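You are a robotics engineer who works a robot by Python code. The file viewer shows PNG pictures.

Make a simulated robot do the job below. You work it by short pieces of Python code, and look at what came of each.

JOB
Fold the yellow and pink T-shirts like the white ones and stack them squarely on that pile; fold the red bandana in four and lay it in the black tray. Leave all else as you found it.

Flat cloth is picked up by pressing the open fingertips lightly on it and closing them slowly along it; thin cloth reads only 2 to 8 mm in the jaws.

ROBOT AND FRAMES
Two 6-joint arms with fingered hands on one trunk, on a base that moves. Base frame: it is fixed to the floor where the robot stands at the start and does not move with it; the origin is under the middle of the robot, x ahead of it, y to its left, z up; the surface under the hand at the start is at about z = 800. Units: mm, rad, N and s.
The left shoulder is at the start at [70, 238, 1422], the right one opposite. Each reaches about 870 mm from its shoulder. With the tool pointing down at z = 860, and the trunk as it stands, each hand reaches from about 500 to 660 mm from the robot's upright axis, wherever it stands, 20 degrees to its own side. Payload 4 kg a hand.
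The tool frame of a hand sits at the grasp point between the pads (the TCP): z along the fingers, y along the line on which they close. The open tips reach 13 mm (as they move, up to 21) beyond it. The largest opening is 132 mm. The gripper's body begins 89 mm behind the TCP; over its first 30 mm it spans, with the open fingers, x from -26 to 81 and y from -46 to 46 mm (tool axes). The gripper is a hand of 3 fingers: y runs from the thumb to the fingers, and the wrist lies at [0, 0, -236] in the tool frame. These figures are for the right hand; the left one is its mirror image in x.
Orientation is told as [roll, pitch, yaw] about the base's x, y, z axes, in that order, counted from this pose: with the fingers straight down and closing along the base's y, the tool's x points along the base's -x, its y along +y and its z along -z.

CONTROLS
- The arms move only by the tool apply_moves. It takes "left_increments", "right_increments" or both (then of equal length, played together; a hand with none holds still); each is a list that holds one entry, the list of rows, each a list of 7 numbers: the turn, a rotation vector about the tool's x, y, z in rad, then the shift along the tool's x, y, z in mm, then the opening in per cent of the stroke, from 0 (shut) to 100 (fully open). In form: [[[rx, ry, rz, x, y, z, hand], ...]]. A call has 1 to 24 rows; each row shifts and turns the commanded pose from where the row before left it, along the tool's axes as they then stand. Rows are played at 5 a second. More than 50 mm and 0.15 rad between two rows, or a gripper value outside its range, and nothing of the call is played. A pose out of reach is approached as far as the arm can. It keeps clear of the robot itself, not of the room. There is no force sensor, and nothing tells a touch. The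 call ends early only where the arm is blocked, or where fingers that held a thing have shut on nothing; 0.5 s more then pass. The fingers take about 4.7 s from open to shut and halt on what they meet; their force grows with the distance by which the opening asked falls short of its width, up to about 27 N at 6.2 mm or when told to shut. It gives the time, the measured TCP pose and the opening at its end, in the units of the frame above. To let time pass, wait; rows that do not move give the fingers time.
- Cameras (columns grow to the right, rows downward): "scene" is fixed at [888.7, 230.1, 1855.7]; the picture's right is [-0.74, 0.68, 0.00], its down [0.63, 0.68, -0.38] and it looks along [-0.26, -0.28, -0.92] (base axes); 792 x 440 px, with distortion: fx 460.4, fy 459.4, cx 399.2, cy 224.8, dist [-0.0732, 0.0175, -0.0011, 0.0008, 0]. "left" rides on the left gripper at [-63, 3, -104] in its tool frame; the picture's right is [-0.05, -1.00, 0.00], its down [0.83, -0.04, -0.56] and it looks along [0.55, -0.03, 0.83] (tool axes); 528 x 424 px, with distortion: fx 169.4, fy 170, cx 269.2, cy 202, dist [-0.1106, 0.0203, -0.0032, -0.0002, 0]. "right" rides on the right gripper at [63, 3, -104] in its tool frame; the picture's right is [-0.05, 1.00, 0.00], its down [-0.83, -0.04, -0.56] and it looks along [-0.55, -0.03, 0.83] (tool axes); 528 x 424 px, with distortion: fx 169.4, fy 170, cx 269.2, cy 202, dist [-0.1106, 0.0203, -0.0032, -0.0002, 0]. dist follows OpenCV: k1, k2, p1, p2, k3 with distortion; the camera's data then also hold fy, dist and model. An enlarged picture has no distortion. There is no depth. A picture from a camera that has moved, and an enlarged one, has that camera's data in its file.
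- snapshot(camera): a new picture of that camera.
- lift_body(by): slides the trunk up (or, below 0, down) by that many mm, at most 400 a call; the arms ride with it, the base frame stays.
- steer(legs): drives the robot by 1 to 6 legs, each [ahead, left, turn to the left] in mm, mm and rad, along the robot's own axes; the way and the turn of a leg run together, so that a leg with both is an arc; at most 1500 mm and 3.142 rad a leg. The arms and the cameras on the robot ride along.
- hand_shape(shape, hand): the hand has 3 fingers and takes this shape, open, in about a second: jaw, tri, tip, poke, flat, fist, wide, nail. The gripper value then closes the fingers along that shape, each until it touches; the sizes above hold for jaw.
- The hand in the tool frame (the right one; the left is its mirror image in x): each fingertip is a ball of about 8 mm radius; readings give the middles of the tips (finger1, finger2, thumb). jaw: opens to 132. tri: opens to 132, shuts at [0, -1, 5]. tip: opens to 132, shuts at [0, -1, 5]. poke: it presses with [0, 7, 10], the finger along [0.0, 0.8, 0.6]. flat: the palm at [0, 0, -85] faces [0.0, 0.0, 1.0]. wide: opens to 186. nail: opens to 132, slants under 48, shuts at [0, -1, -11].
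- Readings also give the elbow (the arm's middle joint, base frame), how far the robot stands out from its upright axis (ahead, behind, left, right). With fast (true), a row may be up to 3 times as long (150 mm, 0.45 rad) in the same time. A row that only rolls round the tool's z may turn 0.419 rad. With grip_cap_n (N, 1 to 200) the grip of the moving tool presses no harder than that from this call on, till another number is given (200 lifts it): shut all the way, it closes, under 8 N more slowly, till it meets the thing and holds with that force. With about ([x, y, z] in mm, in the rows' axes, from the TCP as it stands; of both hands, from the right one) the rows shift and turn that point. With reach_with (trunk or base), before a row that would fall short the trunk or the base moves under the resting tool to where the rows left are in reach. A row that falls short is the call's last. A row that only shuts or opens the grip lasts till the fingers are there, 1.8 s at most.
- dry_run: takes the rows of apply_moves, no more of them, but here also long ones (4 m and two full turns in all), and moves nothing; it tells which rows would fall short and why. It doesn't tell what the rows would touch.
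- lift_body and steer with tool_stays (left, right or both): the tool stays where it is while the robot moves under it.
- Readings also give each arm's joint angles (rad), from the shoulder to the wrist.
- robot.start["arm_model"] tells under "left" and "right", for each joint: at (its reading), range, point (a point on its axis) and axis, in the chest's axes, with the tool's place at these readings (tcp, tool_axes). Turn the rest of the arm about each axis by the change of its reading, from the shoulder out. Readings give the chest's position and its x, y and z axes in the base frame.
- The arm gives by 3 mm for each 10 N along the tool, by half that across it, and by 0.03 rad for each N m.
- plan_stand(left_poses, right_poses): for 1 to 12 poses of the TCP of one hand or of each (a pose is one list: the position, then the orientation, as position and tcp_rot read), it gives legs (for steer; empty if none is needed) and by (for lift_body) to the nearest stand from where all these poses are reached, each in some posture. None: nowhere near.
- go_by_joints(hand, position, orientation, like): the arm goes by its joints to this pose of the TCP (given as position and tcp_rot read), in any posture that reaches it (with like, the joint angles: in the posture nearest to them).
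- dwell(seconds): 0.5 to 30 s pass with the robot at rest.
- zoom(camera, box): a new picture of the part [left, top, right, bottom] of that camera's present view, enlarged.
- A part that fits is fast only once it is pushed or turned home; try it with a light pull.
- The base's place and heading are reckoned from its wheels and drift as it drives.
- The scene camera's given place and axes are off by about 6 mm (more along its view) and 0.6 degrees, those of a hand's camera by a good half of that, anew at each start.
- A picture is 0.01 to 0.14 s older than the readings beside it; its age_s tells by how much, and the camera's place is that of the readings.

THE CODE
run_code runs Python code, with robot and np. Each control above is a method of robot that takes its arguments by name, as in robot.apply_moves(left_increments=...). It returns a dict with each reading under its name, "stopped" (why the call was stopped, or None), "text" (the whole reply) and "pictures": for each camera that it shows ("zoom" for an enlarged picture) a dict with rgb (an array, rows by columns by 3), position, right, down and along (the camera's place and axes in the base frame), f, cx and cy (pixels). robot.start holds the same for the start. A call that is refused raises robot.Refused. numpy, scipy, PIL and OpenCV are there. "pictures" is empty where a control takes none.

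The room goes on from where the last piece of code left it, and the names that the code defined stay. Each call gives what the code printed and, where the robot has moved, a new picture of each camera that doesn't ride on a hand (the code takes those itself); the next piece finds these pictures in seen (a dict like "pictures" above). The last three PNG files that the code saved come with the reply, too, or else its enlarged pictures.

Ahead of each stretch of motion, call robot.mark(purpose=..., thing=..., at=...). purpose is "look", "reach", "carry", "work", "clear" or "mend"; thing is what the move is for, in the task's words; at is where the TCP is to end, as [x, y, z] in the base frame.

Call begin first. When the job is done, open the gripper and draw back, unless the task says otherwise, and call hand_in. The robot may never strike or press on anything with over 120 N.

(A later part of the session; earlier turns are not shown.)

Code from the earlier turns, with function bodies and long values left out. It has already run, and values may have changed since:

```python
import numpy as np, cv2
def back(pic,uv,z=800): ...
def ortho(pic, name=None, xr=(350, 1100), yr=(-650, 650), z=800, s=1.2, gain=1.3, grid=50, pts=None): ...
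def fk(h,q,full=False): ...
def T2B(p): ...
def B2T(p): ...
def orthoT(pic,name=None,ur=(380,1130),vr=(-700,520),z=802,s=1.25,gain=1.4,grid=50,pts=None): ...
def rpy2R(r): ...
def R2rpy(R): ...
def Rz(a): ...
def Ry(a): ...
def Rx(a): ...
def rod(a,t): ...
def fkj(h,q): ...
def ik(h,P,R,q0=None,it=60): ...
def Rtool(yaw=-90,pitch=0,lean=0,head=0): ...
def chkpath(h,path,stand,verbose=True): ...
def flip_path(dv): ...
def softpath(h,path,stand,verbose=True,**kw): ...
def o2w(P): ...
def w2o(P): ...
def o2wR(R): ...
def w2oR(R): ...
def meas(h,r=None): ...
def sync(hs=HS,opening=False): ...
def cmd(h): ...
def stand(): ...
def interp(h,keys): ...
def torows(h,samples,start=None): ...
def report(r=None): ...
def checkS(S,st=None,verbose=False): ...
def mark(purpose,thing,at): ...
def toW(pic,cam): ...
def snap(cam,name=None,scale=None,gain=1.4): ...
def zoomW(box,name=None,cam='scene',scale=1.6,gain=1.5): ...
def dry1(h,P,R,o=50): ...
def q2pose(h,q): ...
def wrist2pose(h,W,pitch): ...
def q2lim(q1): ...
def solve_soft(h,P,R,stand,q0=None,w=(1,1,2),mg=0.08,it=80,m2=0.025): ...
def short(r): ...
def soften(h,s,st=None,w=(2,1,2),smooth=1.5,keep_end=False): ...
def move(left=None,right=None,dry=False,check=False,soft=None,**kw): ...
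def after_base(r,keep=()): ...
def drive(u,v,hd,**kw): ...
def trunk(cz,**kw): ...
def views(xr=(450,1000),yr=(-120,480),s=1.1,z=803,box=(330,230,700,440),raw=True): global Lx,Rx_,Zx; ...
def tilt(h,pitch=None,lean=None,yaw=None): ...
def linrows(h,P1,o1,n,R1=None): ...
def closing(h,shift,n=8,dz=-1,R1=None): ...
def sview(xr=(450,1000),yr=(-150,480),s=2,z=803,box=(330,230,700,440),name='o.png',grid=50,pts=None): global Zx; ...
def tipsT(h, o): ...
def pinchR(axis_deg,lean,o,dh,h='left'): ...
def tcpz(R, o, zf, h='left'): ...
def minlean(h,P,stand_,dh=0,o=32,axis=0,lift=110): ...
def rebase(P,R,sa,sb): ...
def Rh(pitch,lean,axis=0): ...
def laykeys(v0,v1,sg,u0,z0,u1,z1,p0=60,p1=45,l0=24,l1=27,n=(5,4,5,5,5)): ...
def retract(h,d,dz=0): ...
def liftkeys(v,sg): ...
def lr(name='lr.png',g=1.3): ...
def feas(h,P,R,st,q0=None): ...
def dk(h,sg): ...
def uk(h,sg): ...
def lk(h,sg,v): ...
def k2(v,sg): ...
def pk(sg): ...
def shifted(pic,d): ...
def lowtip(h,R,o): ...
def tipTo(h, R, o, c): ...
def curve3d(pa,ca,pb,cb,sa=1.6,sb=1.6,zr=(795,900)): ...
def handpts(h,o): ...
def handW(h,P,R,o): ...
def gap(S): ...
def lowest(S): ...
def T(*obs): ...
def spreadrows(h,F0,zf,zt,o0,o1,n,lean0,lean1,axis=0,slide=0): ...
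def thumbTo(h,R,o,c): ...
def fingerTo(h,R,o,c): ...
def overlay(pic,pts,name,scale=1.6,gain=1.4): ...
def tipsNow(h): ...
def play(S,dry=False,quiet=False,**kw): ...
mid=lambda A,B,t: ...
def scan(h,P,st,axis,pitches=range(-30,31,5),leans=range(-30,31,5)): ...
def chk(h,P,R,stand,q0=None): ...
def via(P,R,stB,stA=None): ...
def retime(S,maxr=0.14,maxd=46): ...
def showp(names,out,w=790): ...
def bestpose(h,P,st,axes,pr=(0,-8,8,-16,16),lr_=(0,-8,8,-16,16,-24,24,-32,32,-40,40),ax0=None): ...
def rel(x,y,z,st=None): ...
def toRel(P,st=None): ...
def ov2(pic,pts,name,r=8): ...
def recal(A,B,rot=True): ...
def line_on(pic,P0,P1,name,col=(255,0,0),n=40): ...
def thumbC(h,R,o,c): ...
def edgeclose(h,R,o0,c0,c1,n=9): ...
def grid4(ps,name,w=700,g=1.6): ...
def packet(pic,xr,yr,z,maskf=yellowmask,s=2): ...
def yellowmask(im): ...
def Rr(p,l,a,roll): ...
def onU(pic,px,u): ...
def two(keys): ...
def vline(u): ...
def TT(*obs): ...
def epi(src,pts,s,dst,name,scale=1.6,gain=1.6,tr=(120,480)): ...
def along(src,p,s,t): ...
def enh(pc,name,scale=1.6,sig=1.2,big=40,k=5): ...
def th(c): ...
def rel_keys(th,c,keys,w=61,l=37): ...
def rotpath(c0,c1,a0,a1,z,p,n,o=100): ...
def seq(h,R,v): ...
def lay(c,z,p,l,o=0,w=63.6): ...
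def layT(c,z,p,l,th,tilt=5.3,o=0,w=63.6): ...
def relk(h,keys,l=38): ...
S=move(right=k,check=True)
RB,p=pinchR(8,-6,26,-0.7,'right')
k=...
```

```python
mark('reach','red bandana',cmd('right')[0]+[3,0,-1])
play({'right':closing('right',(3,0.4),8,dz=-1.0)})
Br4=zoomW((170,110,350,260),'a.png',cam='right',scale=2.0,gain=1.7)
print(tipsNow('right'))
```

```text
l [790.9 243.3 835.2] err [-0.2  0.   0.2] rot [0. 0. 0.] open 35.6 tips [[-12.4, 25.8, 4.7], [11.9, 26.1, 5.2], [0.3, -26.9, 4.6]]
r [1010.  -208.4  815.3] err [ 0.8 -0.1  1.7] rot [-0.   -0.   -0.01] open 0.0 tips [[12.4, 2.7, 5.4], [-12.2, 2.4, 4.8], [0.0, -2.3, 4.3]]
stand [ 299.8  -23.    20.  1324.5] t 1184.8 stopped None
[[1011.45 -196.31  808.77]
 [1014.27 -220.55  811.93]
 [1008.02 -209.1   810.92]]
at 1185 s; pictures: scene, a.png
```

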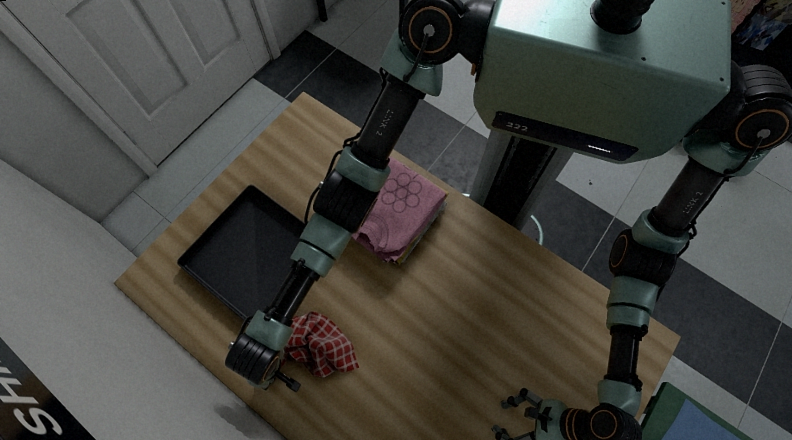

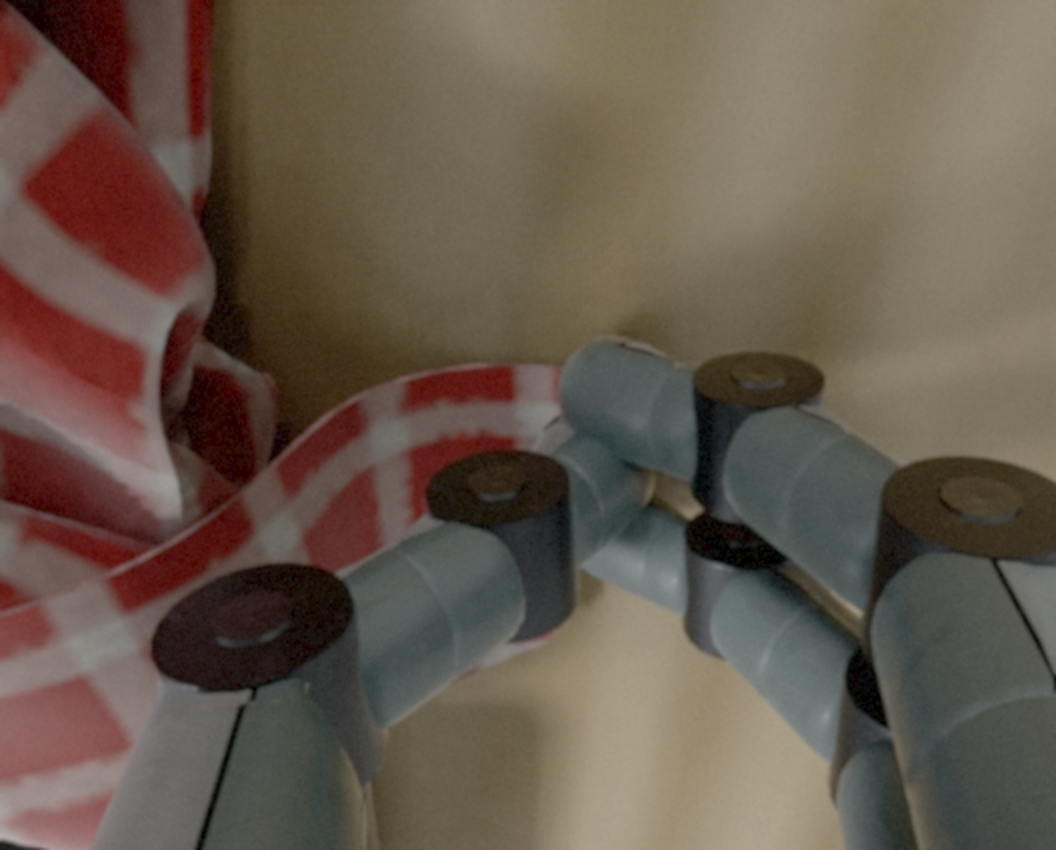

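```python
mark('work','red bandana',cmd('right')[0]+[-8,0,24])
move(right=[(3,cmd('right')[0]+[-8,0,24],RB,0)])
Br4=zoomW((170,110,350,260),'a.png',cam='right',scale=2.0,gain=1.7)
Bs2=zoomW((250,295,385,390),'b.png',cam='scene',scale=1.6,gain=1.8)
print(tipsNow('right'))
```

```text
right rows 3 max step 10.9 0.0 max dq 0.08 margin (np.float64(0.47), 2, [0.65, 0.28, 0.0, 0.91, 0.12, -1.54, 0.04])
l [790.9 243.2 835.2] err [-0.2 -0.1  0.2] rot [0. 0. 0.] open 35.6 tips [[-12.4, 25.8, 4.7], [11.9, 26.1, 5.2], [0.3, -26.9, 4.6]]
r [1001.2 -208.7  838.1] err [-0.  -0.4  0.5] rot [-0.  0. -0.] open 0.0 tips [[12.4, 2.7, 5.4], [-12.0, 2.0, 4.3], [-0.3, -0.7, 2.8]]
stand [ 299.8  -23.    20.  1324.6] t 1186.3 stopped None
[[1002.62 -196.59  831.56]
 [1005.03 -220.64  835.18]
 [1000.75 -209.32  835.32]]
at 1187 s; pictures: scene, a.png, b.png
```

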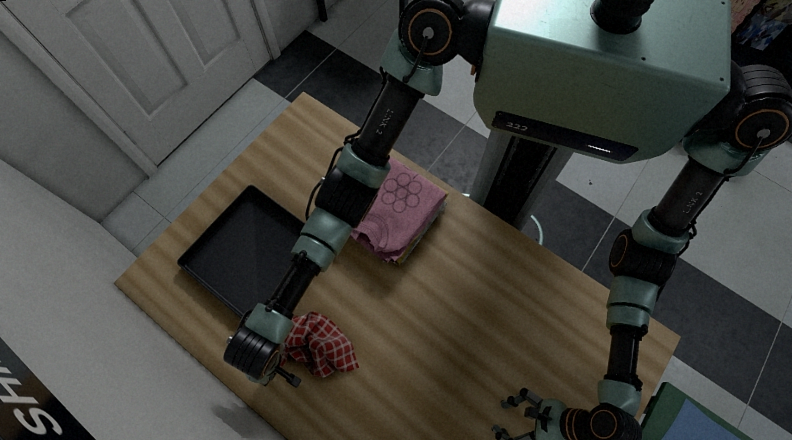

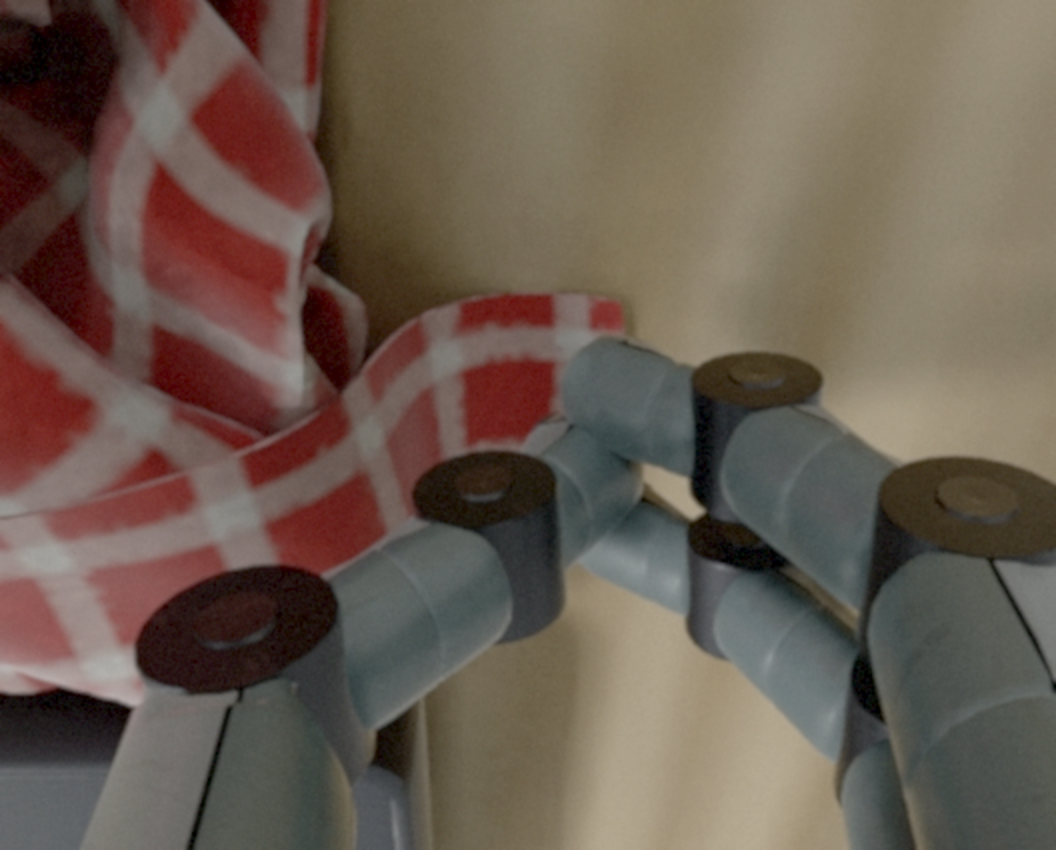

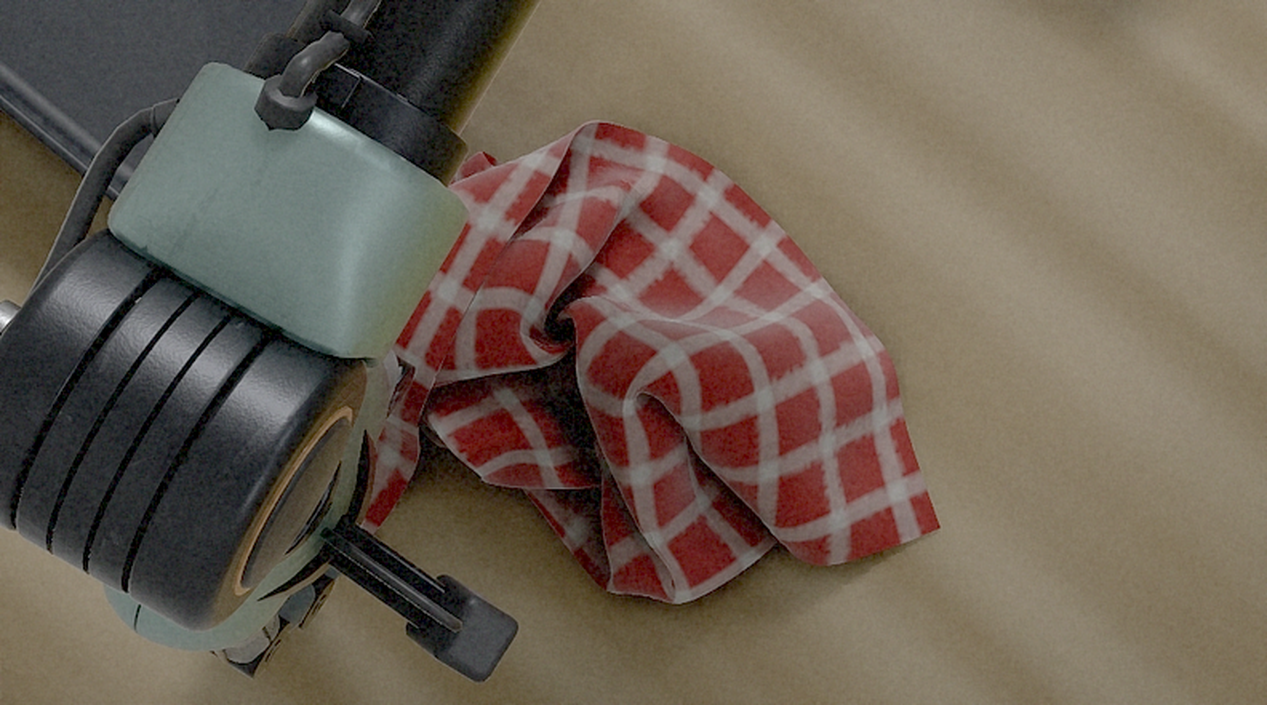

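```python
for nm,px in dict(B=(622,302),foot=(500,294),inner=(367,330)).items():
    print(nm,[np.round(back(Br4,np.array(px)/2,z))[0].tolist() for z in (802,812)])
RB=Rh(1.5,0,6)
k=[(4,thumbC('right',RB,26,(969,-213,850)),RB,26/1.32),(3,thumbC('right',RB,26,(970,-213,822)),RB,None),(2,thumbC('right',RB,26,(970,-213,812.0)),RB,None)]
mark('mend','red bandana',k[-1][1])
move(right=k)
Br4=zoomW((170,110,350,260),'a.png',cam='right',scale=2.0,gain=1.7)
print(tipsNow('right'))
```

```text
B [[1009.0, -200.0, 802.0], [1007.0, -195.0, 812.0]]
foot [[989.0, -199.0, 802.0], [989.0, -195.0, 812.0]]
inner [[968.0, -207.0, 802.0], [970.0, -202.0, 812.0]]
right rows 9 max step 12.1 0.038 max dq 0.05 margin (np.float64(0.39), 3, [0.62, 0.34, 0.0, 1.0, 0.28, -1.62, 0.06])
l [790.9 243.2 835.2] err [-0.2 -0.1  0.2] rot [0. 0. 0.] open 35.6 tips [[-12.4, 25.8, 4.7], [11.9, 26.1, 5.2], [0.3, -26.9, 4.6]]
r [ 991.3 -210.6  817.1] err [-0.2  0.1  0.9] rot [ 0.  0. -0.] open 25.1 tips [[12.0, 20.8, 4.9], [-12.2, 20.8, 6.6], [0.2, -21.6, 4.1]]
stand [ 299.8  -23.    20.  1324.6] t 1189.2 stopped None
[[1010.87 -196.53  812.7 ]
 [1013.41 -220.6   810.96]
 [ 969.91 -212.64  812.5 ]]
at 1189 s; pictures: scene, a.png
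```

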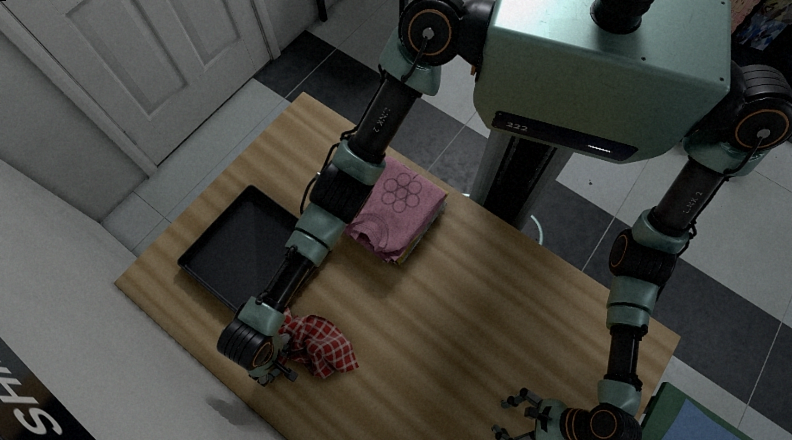

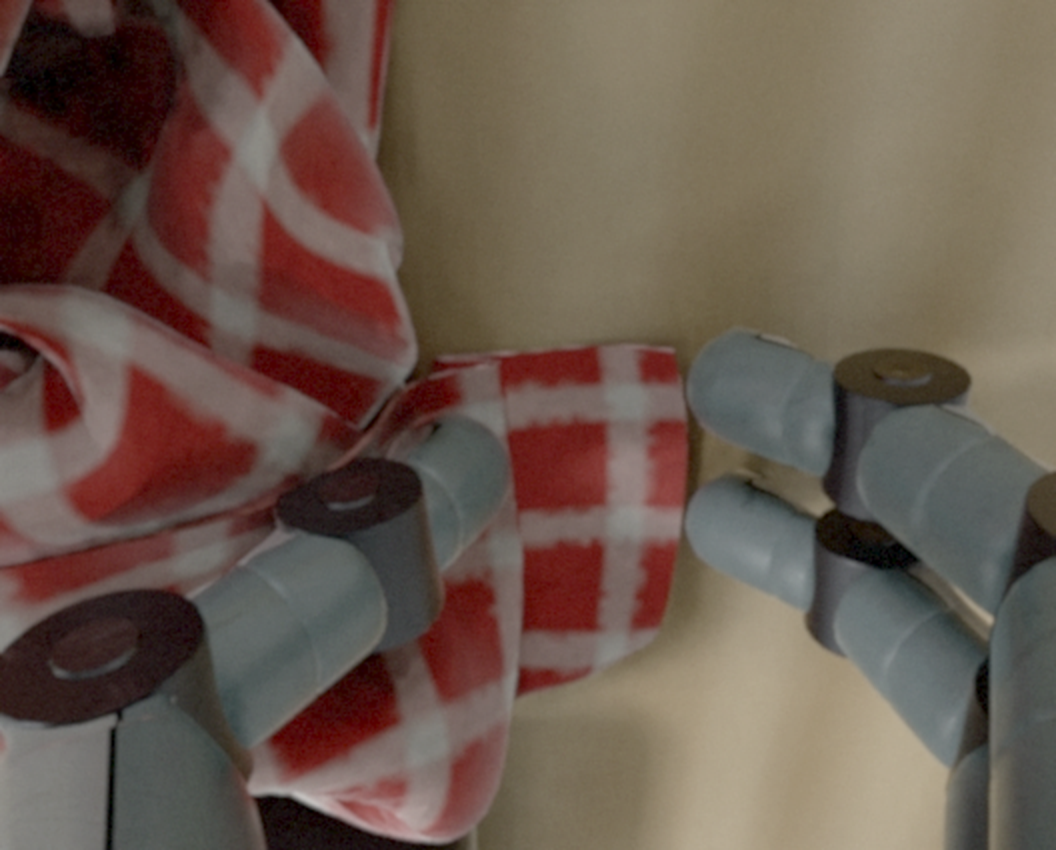

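```python
rows=[]
R1=Rh(-2.5,0,6)
rows+=linrows('right',thumbC('right',R1,26,(970,-213,811.2)),26/1.32,1,R1)
n=9
for t in np.arange(1,n+1)/n:
    o=26*(1-t); R=Rh(-2.5-2*t,0,6)
    rows.append((thumbC('right',R,o,(970+5*t,-213+0.5*t,811.0-0.3*t)),R,o/1.32))
rows+=[rows[-1]]*2
S={'right':rows}; checkS(S)
print([np.round((P+tipsT('right',o*1.32)@R.T)[:,2],1).tolist() for P,R,o in rows[::3]])
mark('mend','red bandana',rows[-1][0])
play(S)
Br4=zoomW((170,110,350,260),'a.png',cam='right',scale=2.0,gain=1.7)
print(tipsNow('right'))
```

```text
right rows 12 max step 2.3 0.07 max dq 0.0 margin (np.float64(0.46), 11, [0.74, 0.31, 0.0, 0.66, 0.23, -1.51, 0.0])
[[807.8, 807.8, 811.2], [807.5, 807.5, 810.9], [807.6, 807.6, 810.8], [807.9, 807.9, 810.7]]
l [790.9 243.1 835.3] err [-0.2 -0.1  0.3] rot [0. 0. 0.] open 35.6 tips [[-12.4, 25.8, 4.7], [11.9, 26.1, 5.2], [0.3, -26.9, 4.6]]
r [ 983.4 -212.1  814.5] err [-0.6 -0.6  0.9] rot [ 0.  0. -0.] open 0.0 tips [[11.2, 3.0, 2.9], [-11.9, 2.1, 3.5], [0.3, 0.7, -1.6]]
stand [ 299.8  -23.    20.  1324.6] t 1192.7 stopped None
[[ 984.95 -200.72  811.39]
 [ 986.39 -223.79  810.82]
 [ 984.14 -211.77  816.04]]
at 1193 s; pictures: scene, a.png
```

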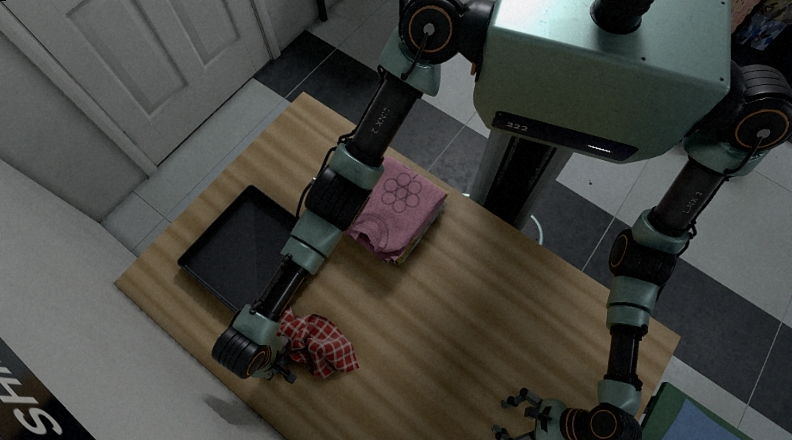

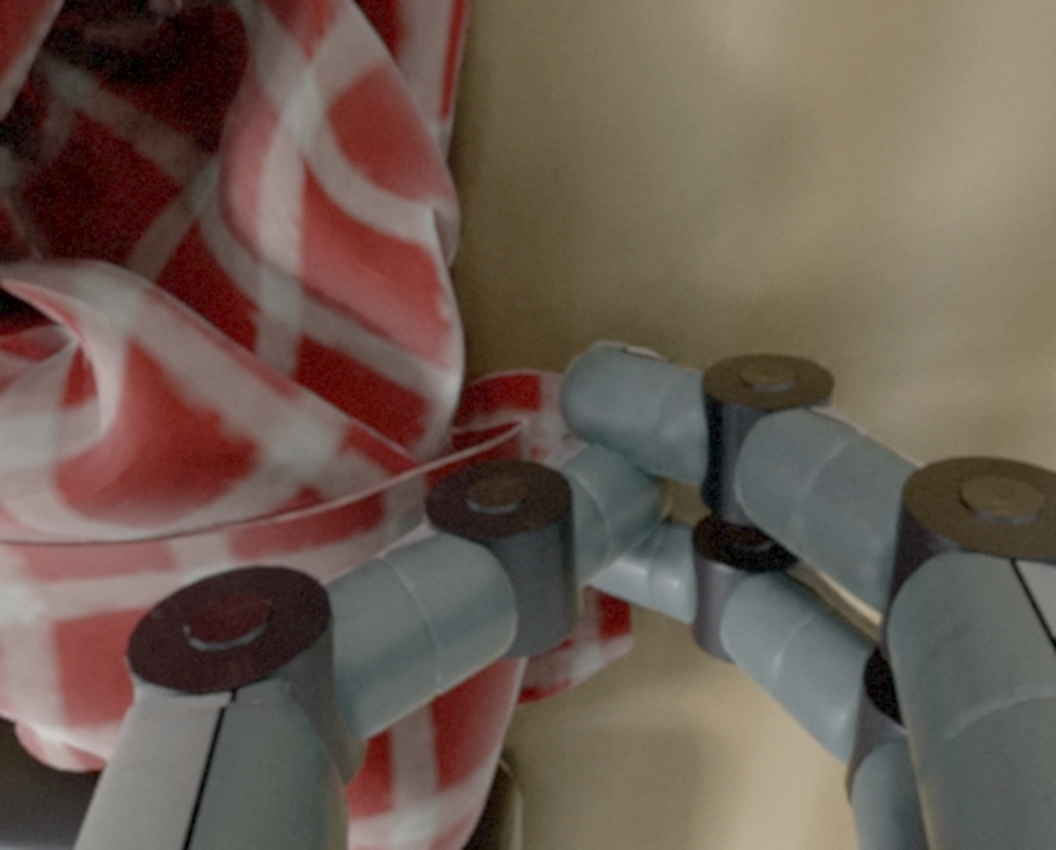

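```python
RB=Rh(6,-4,6)
P=np.array([980,-208,868.])
mark('mend','red bandana',P)
move(right=[(2,cmd('right')[0]+[0,0,18],None,6),(4,P,RB,34/1.32)])
Br4=zoomW((170,70,350,250),'a.png',cam='right',scale=2.0,gain=1.7)
Bs2=zoomW((250,295,385,390),'b.png',cam='scene',scale=1.6,gain=1.8)
print(tipsNow('right'),np.round(Br4['position']))
```

```text
right rows 6 max step 11.2 0.067 max dq 0.16 margin (np.float64(0.35), 4, [0.54, 0.33, 0.0, 1.15, 0.22, -1.65, 0.11])
l [791.  243.1 835.3] err [-0.1 -0.1  0.3] rot [0. 0. 0.] open 35.6 tips [[-12.4, 25.8, 4.7], [11.9, 26.1, 5.2], [0.3, -26.9, 4.6]]
r [ 980.  -208.9  868. ] err [ 0.  -0.9  0. ] rot [-0.  0.  0.] open 33.2 tips [[12.1, 25.1, 4.5], [-11.4, 25.2, 5.9], [0.5, -25.8, 3.8]]
stand [ 299.8  -23.    20.  1324.6] t 1195.3 stopped None
[[1004.15 -194.52  865.26]
 [1006.7  -217.92  865.53]
 [ 954.86 -211.32  861.55]] [ 965. -140.  968.]
at 1195 s; pictures: scene, a.png, b.png
```

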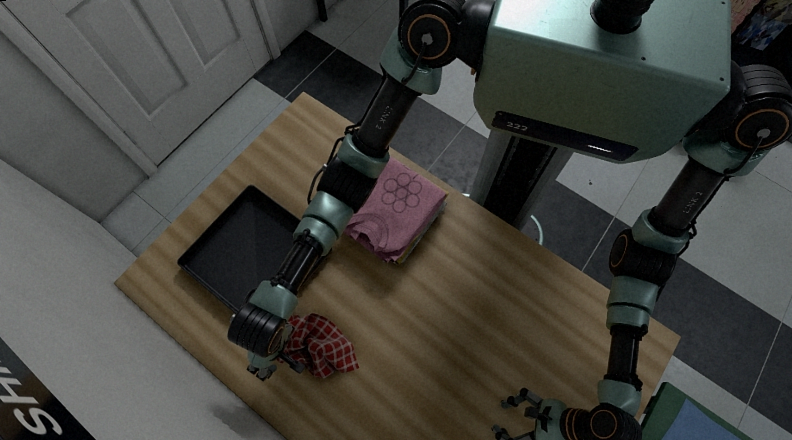

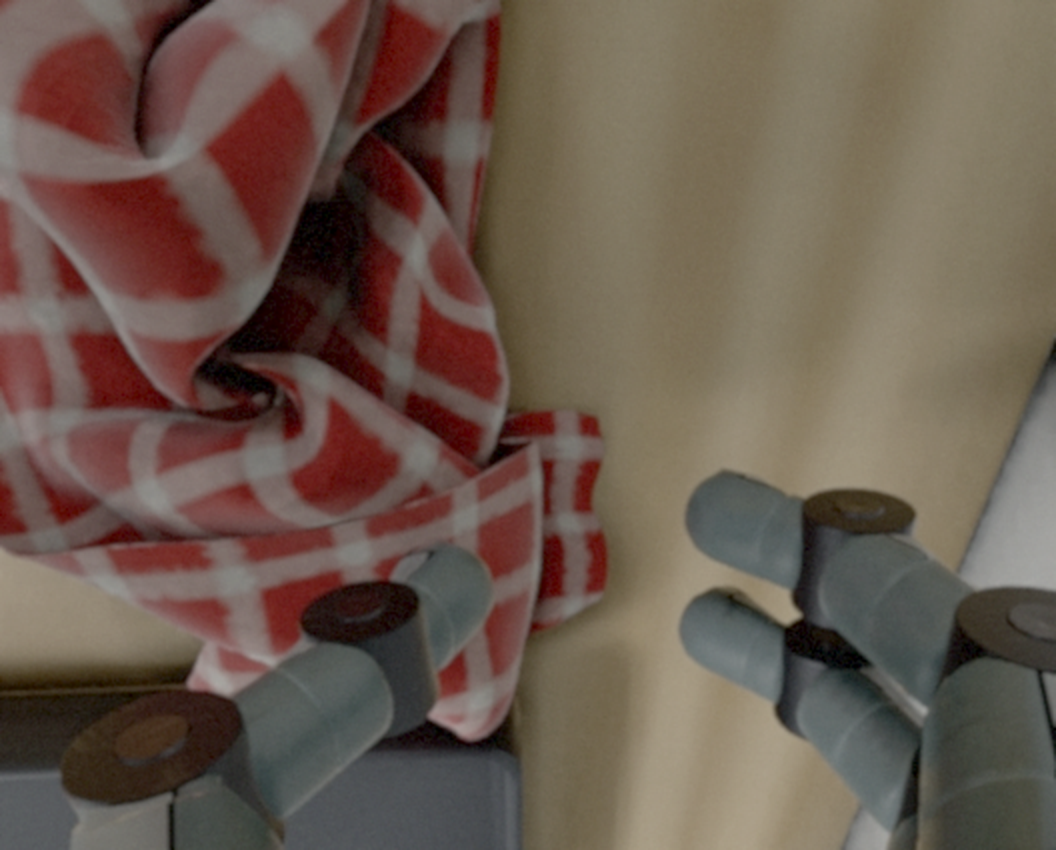

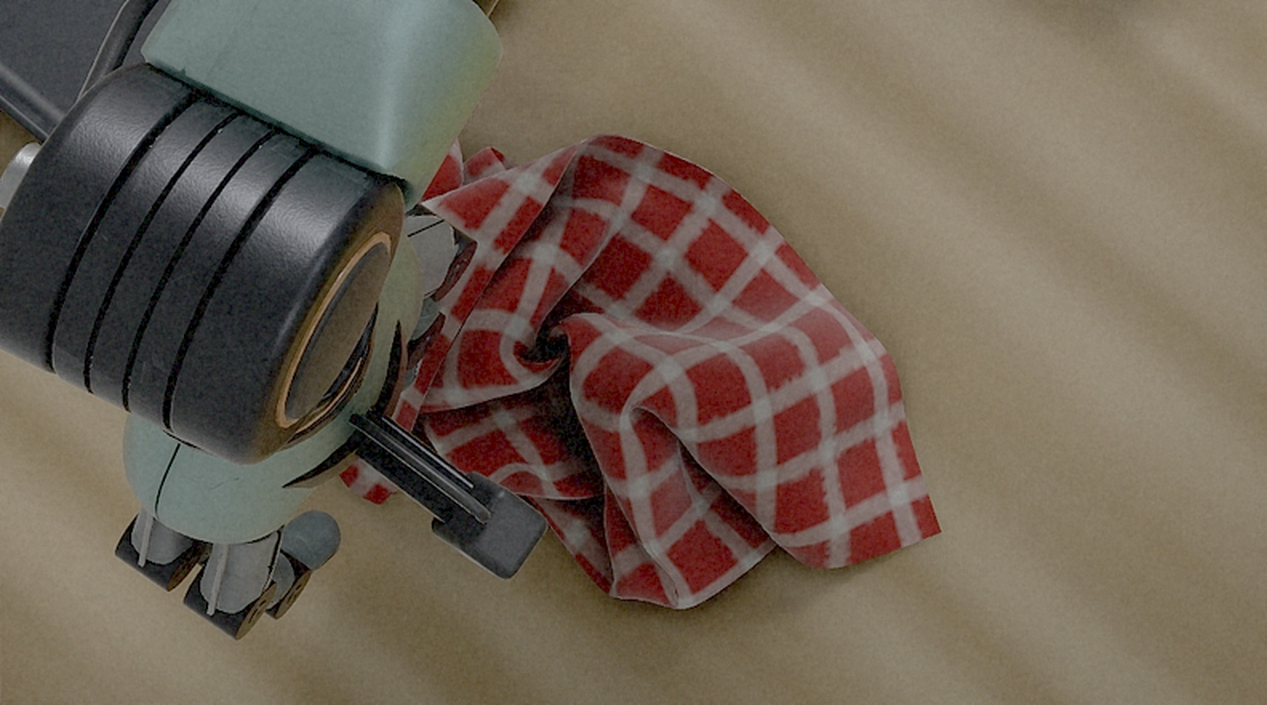

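```python
print(np.round(back(Bs2,np.array((941,532))/1.6,802)),np.round(back(Bs2,np.array((830,568))/1.6,802)),np.round(back(Bs2,np.array((900,385))/1.6,802)))
for st in [(290,-220,0,1324.5),(270,-240,0,1324.5),(290,-260,0,1324.5),(290,-200,-6,1324.5),(290,-260,0,1370)]:
    o=[]
    for ax in (-85,):
        R=Rh(1.5,0,ax)
        for P in ((886,-95,815),(886,-95,900)):
            q,e,mg=chk('left',np.array(P,float),R,st); o.append((round(q[3],2),round(e,1),round(mg.min(),2)))
    print(st,np.array(o).tolist())
print('hang')
for cz in (1420,1494):
  for z in (1250,1300):
    for x in (450,550,650):
        o={}
        for l in (-30,-45,-60):
            ps=[p for p in (0,10,20,30,40,50,60) if feas('left',(x,30,z),Rh(p,l,0),(0,0,0,cz))]
            if ps: o[l]=(min(ps),max(ps))
        o2={}
        for l in (45,60,75,85):
            ps=[p for p in (-20,0,10,20,30,40) if feas('right',(x,-30,z-335),Rh(p,l,0),(0,0,0,cz))]
            if ps: o2[l]=(min(ps),max(ps))
        print(cz,z,x,o,'| R',o2)
```

```text
[[892. -63. 802.]] [[921. -84. 802.]] [[ 866. -101.  802.]]
(290, -220, 0, 1324.5) [[0.86, 0.0, 0.04], [1.13, 0.0, 0.01]]
(270, -240, 0, 1324.5) [[0.71, 0.0, 0.11], [1.02, 0.0, 0.08]]
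(290, -260, 0, 1324.5) [[0.91, 0.0, 0.1], [1.17, 0.0, 0.08]]
(290, -200, -6, 1324.5) [[1.02, 0.0, 0.08], [1.26, 0.0, 0.07]]
(290, -260, 0, 1370) [[0.68, 0.0, 0.13], [1.05, 0.0, 0.09]]
hang
1420 1250 450 {-60: (10, 60)} | R {45: (-20, 40), 60: (-20, 40), 75: (-20, 40), 85: (-20, 40)}
1420 1250 550 {-45: (30, 30), -60: (0, 60)} | R {45: (0, 40), 60: (0, 40)}
1420 1250 650 {-30: (20, 20), -45: (0, 60), -60: (0, 60)} | R {45: (20, 40)}
1420 1300 450 {-60: (20, 60)} | R {45: (-20, 10), 60: (-20, 40), 75: (-20, 40), 85: (-20, 40)}
1420 1300 550 {-60: (0, 60)} | R {45: (-20, 40), 60: (-20, 40), 75: (0, 40)}
1420 1300 650 {-30: (30, 30), -45: (0, 60), -60: (0, 60)} | R {45: (10, 40), 60: (30, 40)}
1494 1250 450 {-60: (0, 60)} | R {45: (-20, 40), 60: (-20, 40), 75: (20, 40)}
1494 1250 550 {-45: (10, 20), -60: (0, 60)} | R {45: (0, 40), 60: (40, 40)}
1494 1250 650 {-30: (0, 20), -45: (0, 60), -60: (0, 60)} | R {}
1494 1300 450 {-60: (10, 60)} | R {45: (-20, 40), 60: (-20, 40), 75: (-20, 40), 85: (0, 40)}
1494 1300 550 {-45: (20, 20), -60: (0, 60)} | R {45: (0, 40), 60: (0, 40)}
1494 1300 650 {-30: (10, 20), -45: (0, 60), -60: (0, 60)} | R {45: (30, 40)}
at 1195 s; pictures: none, as the robot has not moved
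```

```python
stA=(282,-250,0,1324.5)
RA=Rh(1.5,0,-88)
Ppre=np.array([889,-95,895.])
P,R=via(Ppre,RA,stA); print(np.round(P))
Pr=rel(470,-250,985); Rr=Rh(10,45,stand()[2])
P0=cmd('right')[0]
S=move(left=[(13,P,R,36/1.32)],right=[(3,P0+[-20,10,50],Rh(8,6,9),None),(10,Pr,Rr,60/1.32)],check=True,soft=True)
print(gap(S),lowest(S))
mark('reach','red bandana',Ppre)
play(S)
drive(*stA[:3])
Bl4=zoomW((150,40,380,260),'a.png',cam='left',scale=2.0,gain=1.7)
Bs2=zoomW((260,295,395,390),'b.png',cam='scene',scale=1.6,gain=1.8)
print(tipsNow('left'),np.round(Bl4['position']))
```

```text
[817. 330. 895.]
left rows 13 max step 11.1 0.171 max dq 0.15 margin (np.float64(0.09), 12, [0.68, -0.15, 0.0, 1.08, -0.09, -1.76, -1.46])
right rows 13 max step 22.7 0.091 max dq 0.13 margin (np.float64(0.26), 3, [0.4, 0.49, 0.0, 1.5, 0.63, -1.74, 0.17])
[397, 399, 403, 404, 405, 405, 403, 387, 372, 360, 350, 343, 339] {'left': [821, 825, 828, 833, 838, 844, 851, 857, 864, 870, 875, 879, 881], 'right': [866, 886, 902, 911, 921, 929, 937, 945, 951, 957, 961, 965, 967]}
l [816.9 329.6 896. ] err [-0.2 -0.8  1. ] rot [-0. -0.  0.] open 35.6 tips [[-12.4, 25.8, 4.7], [11.9, 26.1, 5.2], [0.3, -26.9, 4.6]]
r [826.7 -98.3 984.9] err [-0.3 -1.3 -0.1] rot [ 0.   -0.   -0.01] open 59.7 tips [[11.8, 38.2, 4.9], [-12.3, 38.0, 6.2], [-0.6, -38.9, 3.9]]
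stand [ 299.8  -23.    20.  1324.6] t 1198.4 stopped None
l [887.3 -96.  895.1] err [0. 0. 0.] rot [0. 0. 0.] open 35.6 tips [[-12.4, 25.8, 4.7], [11.9, 26.1, 5.2], [0.3, -26.9, 4.6]]
r [ 752.4 -501.9  985.1] err [0. 0. 0.] rot [0. 0. 0.] open 59.7 tips [[11.8, 38.2, 4.9], [-12.3, 38.0, 6.2], [-0.6, -38.9, 3.9]]
stand [ 281.4 -248.3    0.1 1324.6] t 1200.7 stopped None
[[ 876.11 -122.45  891.05]
 [ 900.4  -121.69  890.6 ]
 [ 886.48  -69.25  889.8 ]] [ 825. -100.  998.]
at 1201 s; pictures: scene, a.png, b.png
```

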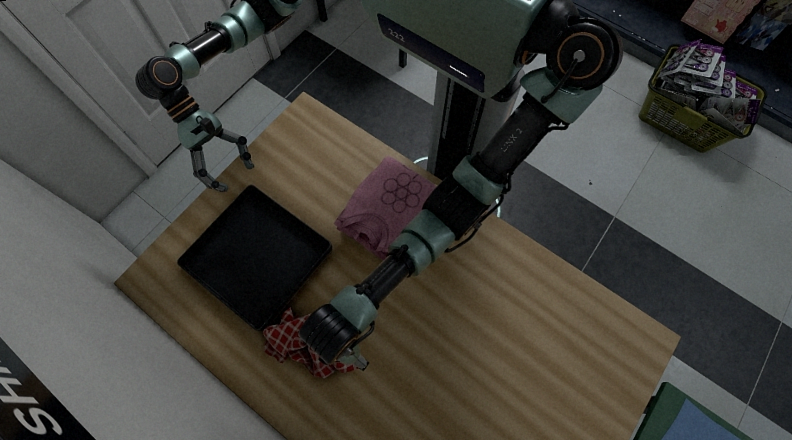

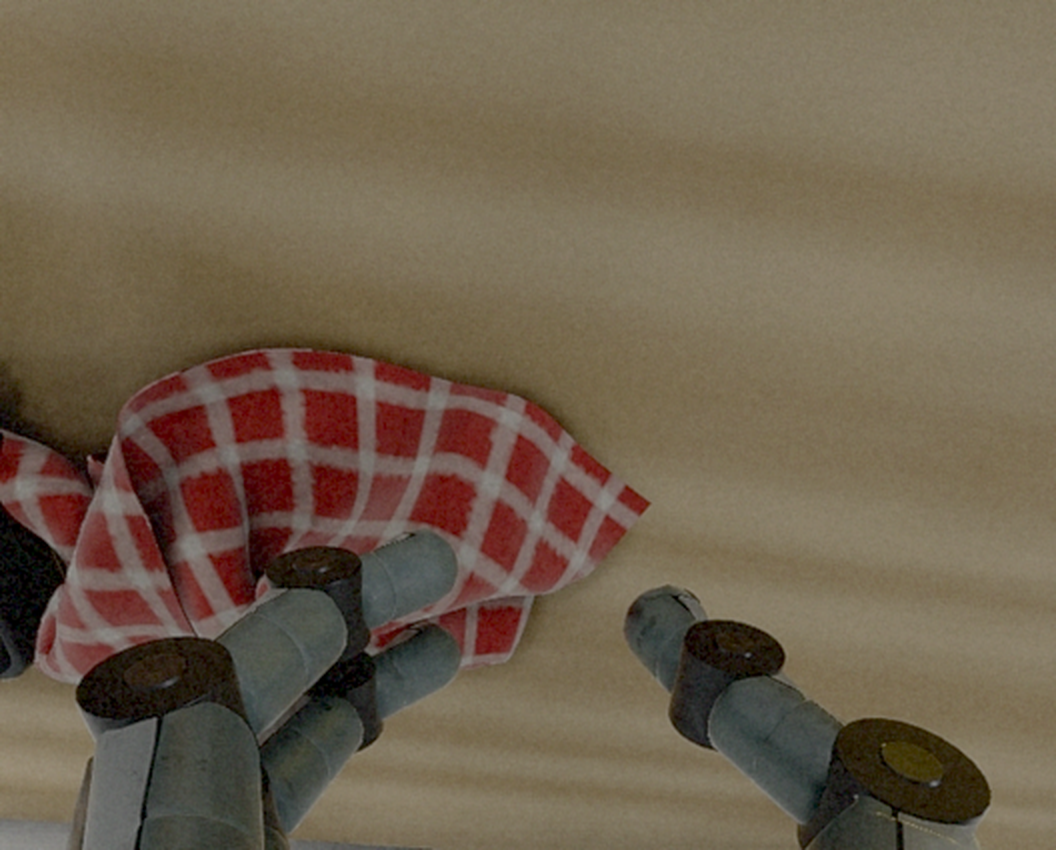

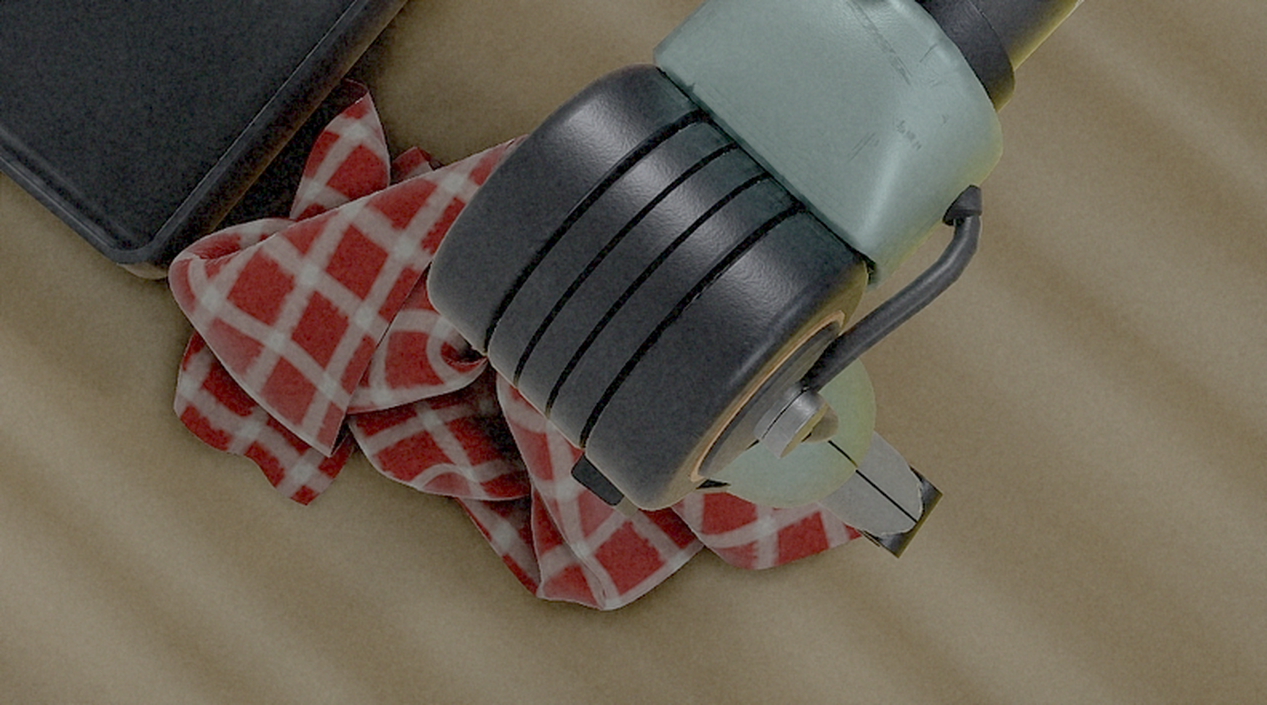

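```python
for nm,px in dict(A=(650,504),ad=(595,570),ab=(520,398),x11=(608,500),x12=(565,452),x22=(537,525),x13=(508,418),x23=(488,487),x33=(465,570)).items():
    print(nm,[np.round(back(Bl4,np.array(px)/2,z))[0].tolist() for z in (802,815,830)])
ortho(Bl4,'o.png',xr=(830,960),yr=(-180,-30),z=805,s=6,gain=1.8,grid=10)
```

```text
A [[897.0, -61.0, 802.0], [892.0, -63.0, 815.0], [887.0, -66.0, 830.0]]
ad [[925.0, -76.0, 802.0], [918.0, -78.0, 815.0], [911.0, -80.0, 830.0]]
ab [[867.0, -109.0, 802.0], [864.0, -108.0, 815.0], [861.0, -107.0, 830.0]]
x11 [[897.0, -76.0, 802.0], [892.0, -77.0, 815.0], [887.0, -79.0, 830.0]]
x12 [[882.0, -92.0, 802.0], [878.0, -93.0, 815.0], [874.0, -93.0, 830.0]]
x22 [[909.0, -99.0, 802.0], [904.0, -99.0, 815.0], [897.0, -100.0, 830.0]]
x13 [[873.0, -112.0, 802.0], [870.0, -111.0, 815.0], [866.0, -110.0, 830.0]]
x23 [[897.0, -118.0, 802.0], [892.0, -116.0, 815.0], [887.0, -115.0, 830.0]]
x33 [[930.0, -125.0, 802.0], [923.0, -123.0, 815.0], [915.0, -121.0, 830.0]]
at 1201 s; pictures: o.png
```

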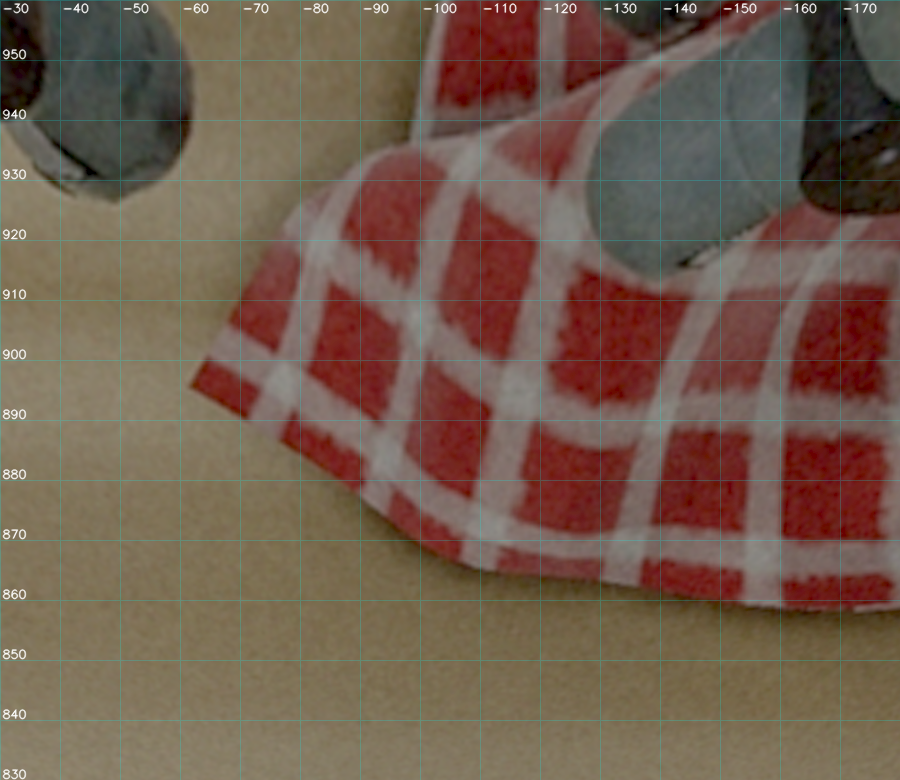

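```python
RA=Rh(0.6,0,-98)
k=[(5,thumbC('left',RA,30,(896,-74,832)),RA,30/1.32),(3,thumbC('left',RA,30,(896,-74,814)),RA,None),(2,thumbC('left',RA,30,(896,-74,810.3)),RA,None)]
mark('reach','red bandana',k[-1][1])
move(left=k)
Bl4=zoomW((170,110,370,260),'a.png',cam='left',scale=2.0,gain=1.7)
print(tipsNow('left'))
```

```text
left rows 10 max step 14.6 0.051 max dq 0.06 margin (np.float64(0.08), 0, [0.68, -0.16, 0.0, 1.05, -0.1, -1.74, -1.47])
l [893.1 -97.7 815.2] err [ 0.4 -0.3  1.1] rot [ 0.  0. -0.] open 30.8 tips [[-11.6, 21.7, 4.4], [12.0, 22.9, 5.4], [0.5, -24.5, 4.1]]
r [ 752.2 -501.9  985.2] err [-0.2 -0.1  0.1] rot [-0.  0.  0.] open 59.7 tips [[11.8, 38.2, 4.9], [-12.3, 38.0, 6.2], [-0.6, -38.9, 3.9]]
stand [ 281.4 -248.2    0.1 1324.6] t 1203.2 stopped None
[[ 878.57 -117.58  811.04]
 [ 901.76 -122.09  810.01]
 [ 897.04  -73.54  810.85]]
at 1203 s; pictures: scene, a.png
```

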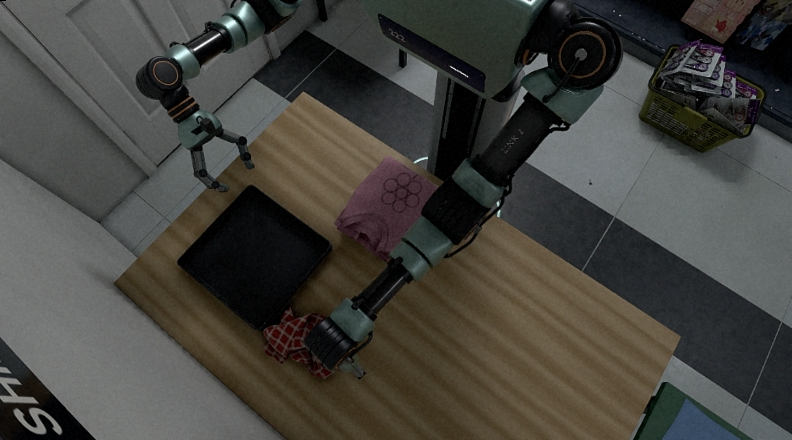

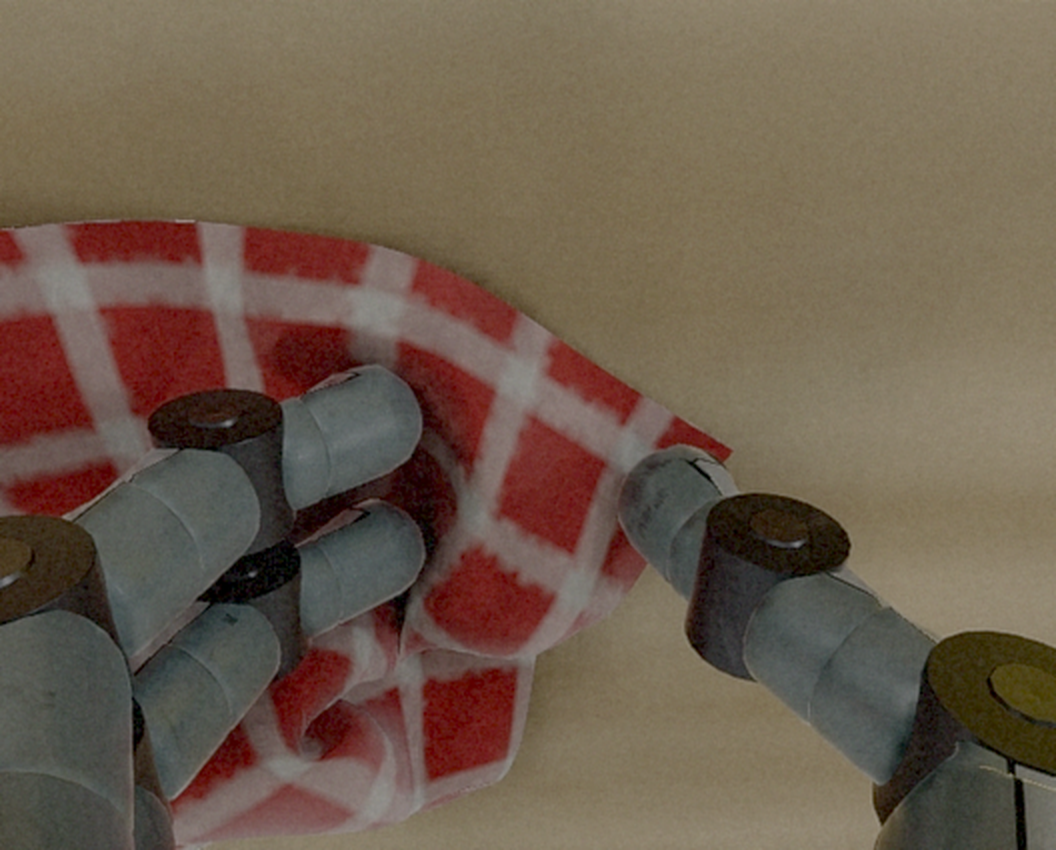

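```python
mark('reach','red bandana',cmd('left')[0])
play({'left':closing('left',(0,0),10,dz=-0.3)})
Bl4=zoomW((170,110,370,260),'a.png',cam='left',scale=2.0,gain=1.7)
print(tipsNow('left'))
```

```text
l [893.3 -97.5 814.8] err [ 0.6 -0.1  1. ] rot [ 0.  0. -0.] open 5.1 tips [[-12.7, 6.7, 4.2], [12.9, 7.0, 2.3], [-0.7, -5.0, 1.4]]
r [ 752.5 -502.   985.1] err [ 0.1 -0.1  0. ] rot [-0.  0.  0.] open 59.7 tips [[11.8, 38.2, 4.9], [-12.3, 38.0, 6.2], [-0.6, -38.9, 3.9]]
stand [ 281.4 -248.2    0.1 1324.6] t 1206.6 stopped None
[[ 879.72 -102.4   810.72]
 [ 905.04 -106.27  812.52]
 [ 893.26  -92.47  813.35]]
at 1207 s; pictures: scene, a.png
```

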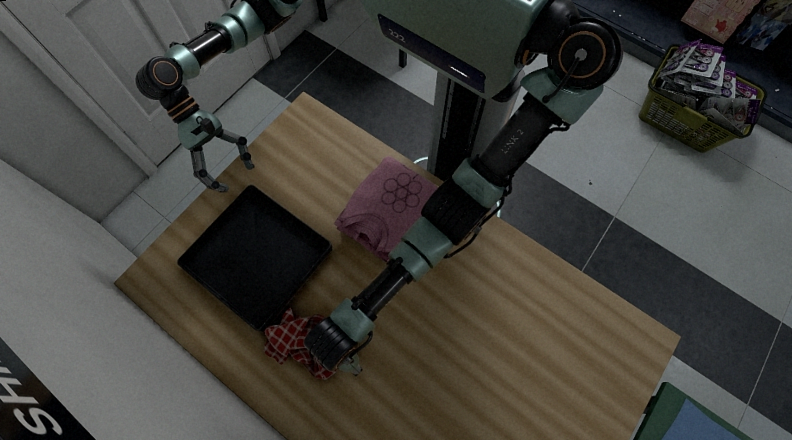

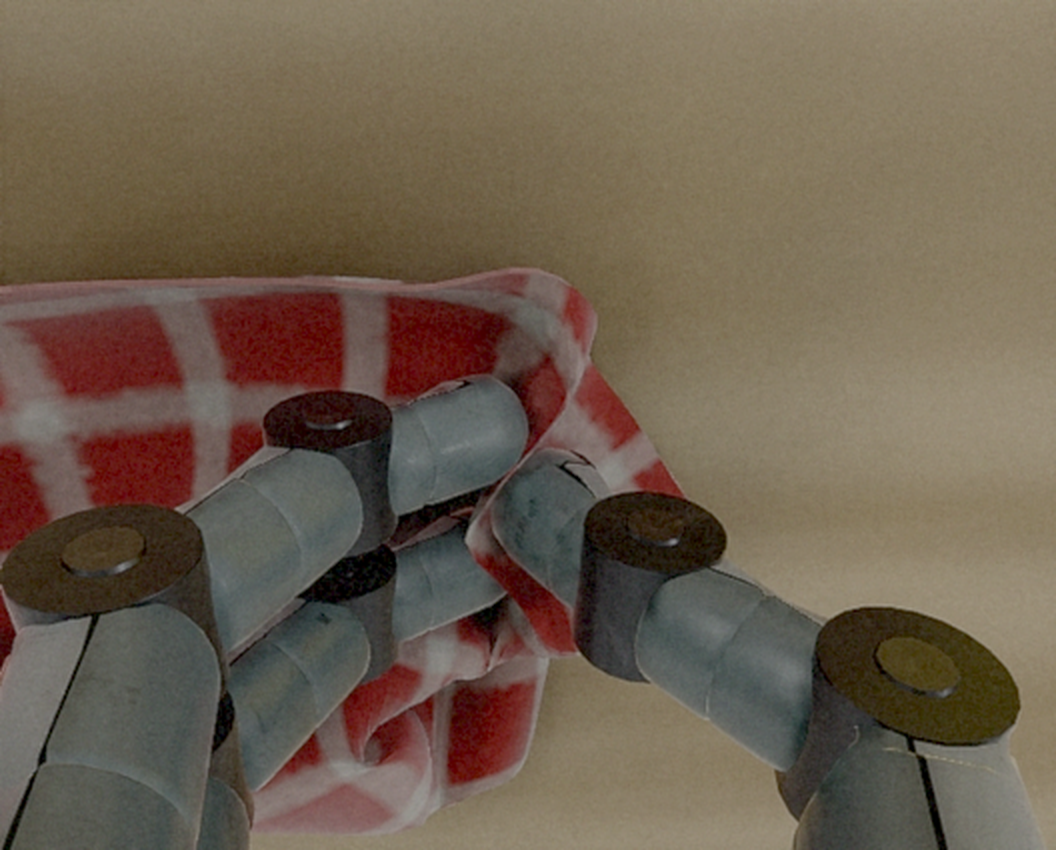

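```python
def mixR(lean,pitch,roll):  # tool direction from lean/pitch at axis 0, then rolled about the tool's z
    return Rh(pitch,lean,0)@Rz(np.radians(roll))
print(np.round(mixR(0,0,98)[:,1],2))
k=[(4,(888,-105,880),mixR(-8,4,90),0),(6,(868,-150,1040),mixR(-32,14,55),0),(8,(835,-205,1285),mixR(-62,18,0),0)]
S=move(left=k,check=True,soft=True)
print(gap(S))
play(S,dry=True)
```

```text
[-0.14 -0.99  0.  ]
left rows 18 max step 38.8 0.169 max dq 0.22 margin (np.float64(0.08), 12, [0.66, 0.02, 0.0, 1.73, 0.89, -1.93, -0.17])
[346, 352, 353, 347, 342, 337, 333, 329, 325, 319, 318, 321, 329, 338, 341, 343, 347, 350]
DRY: ['every row is in reach']
at 1207 s; pictures: scene
```

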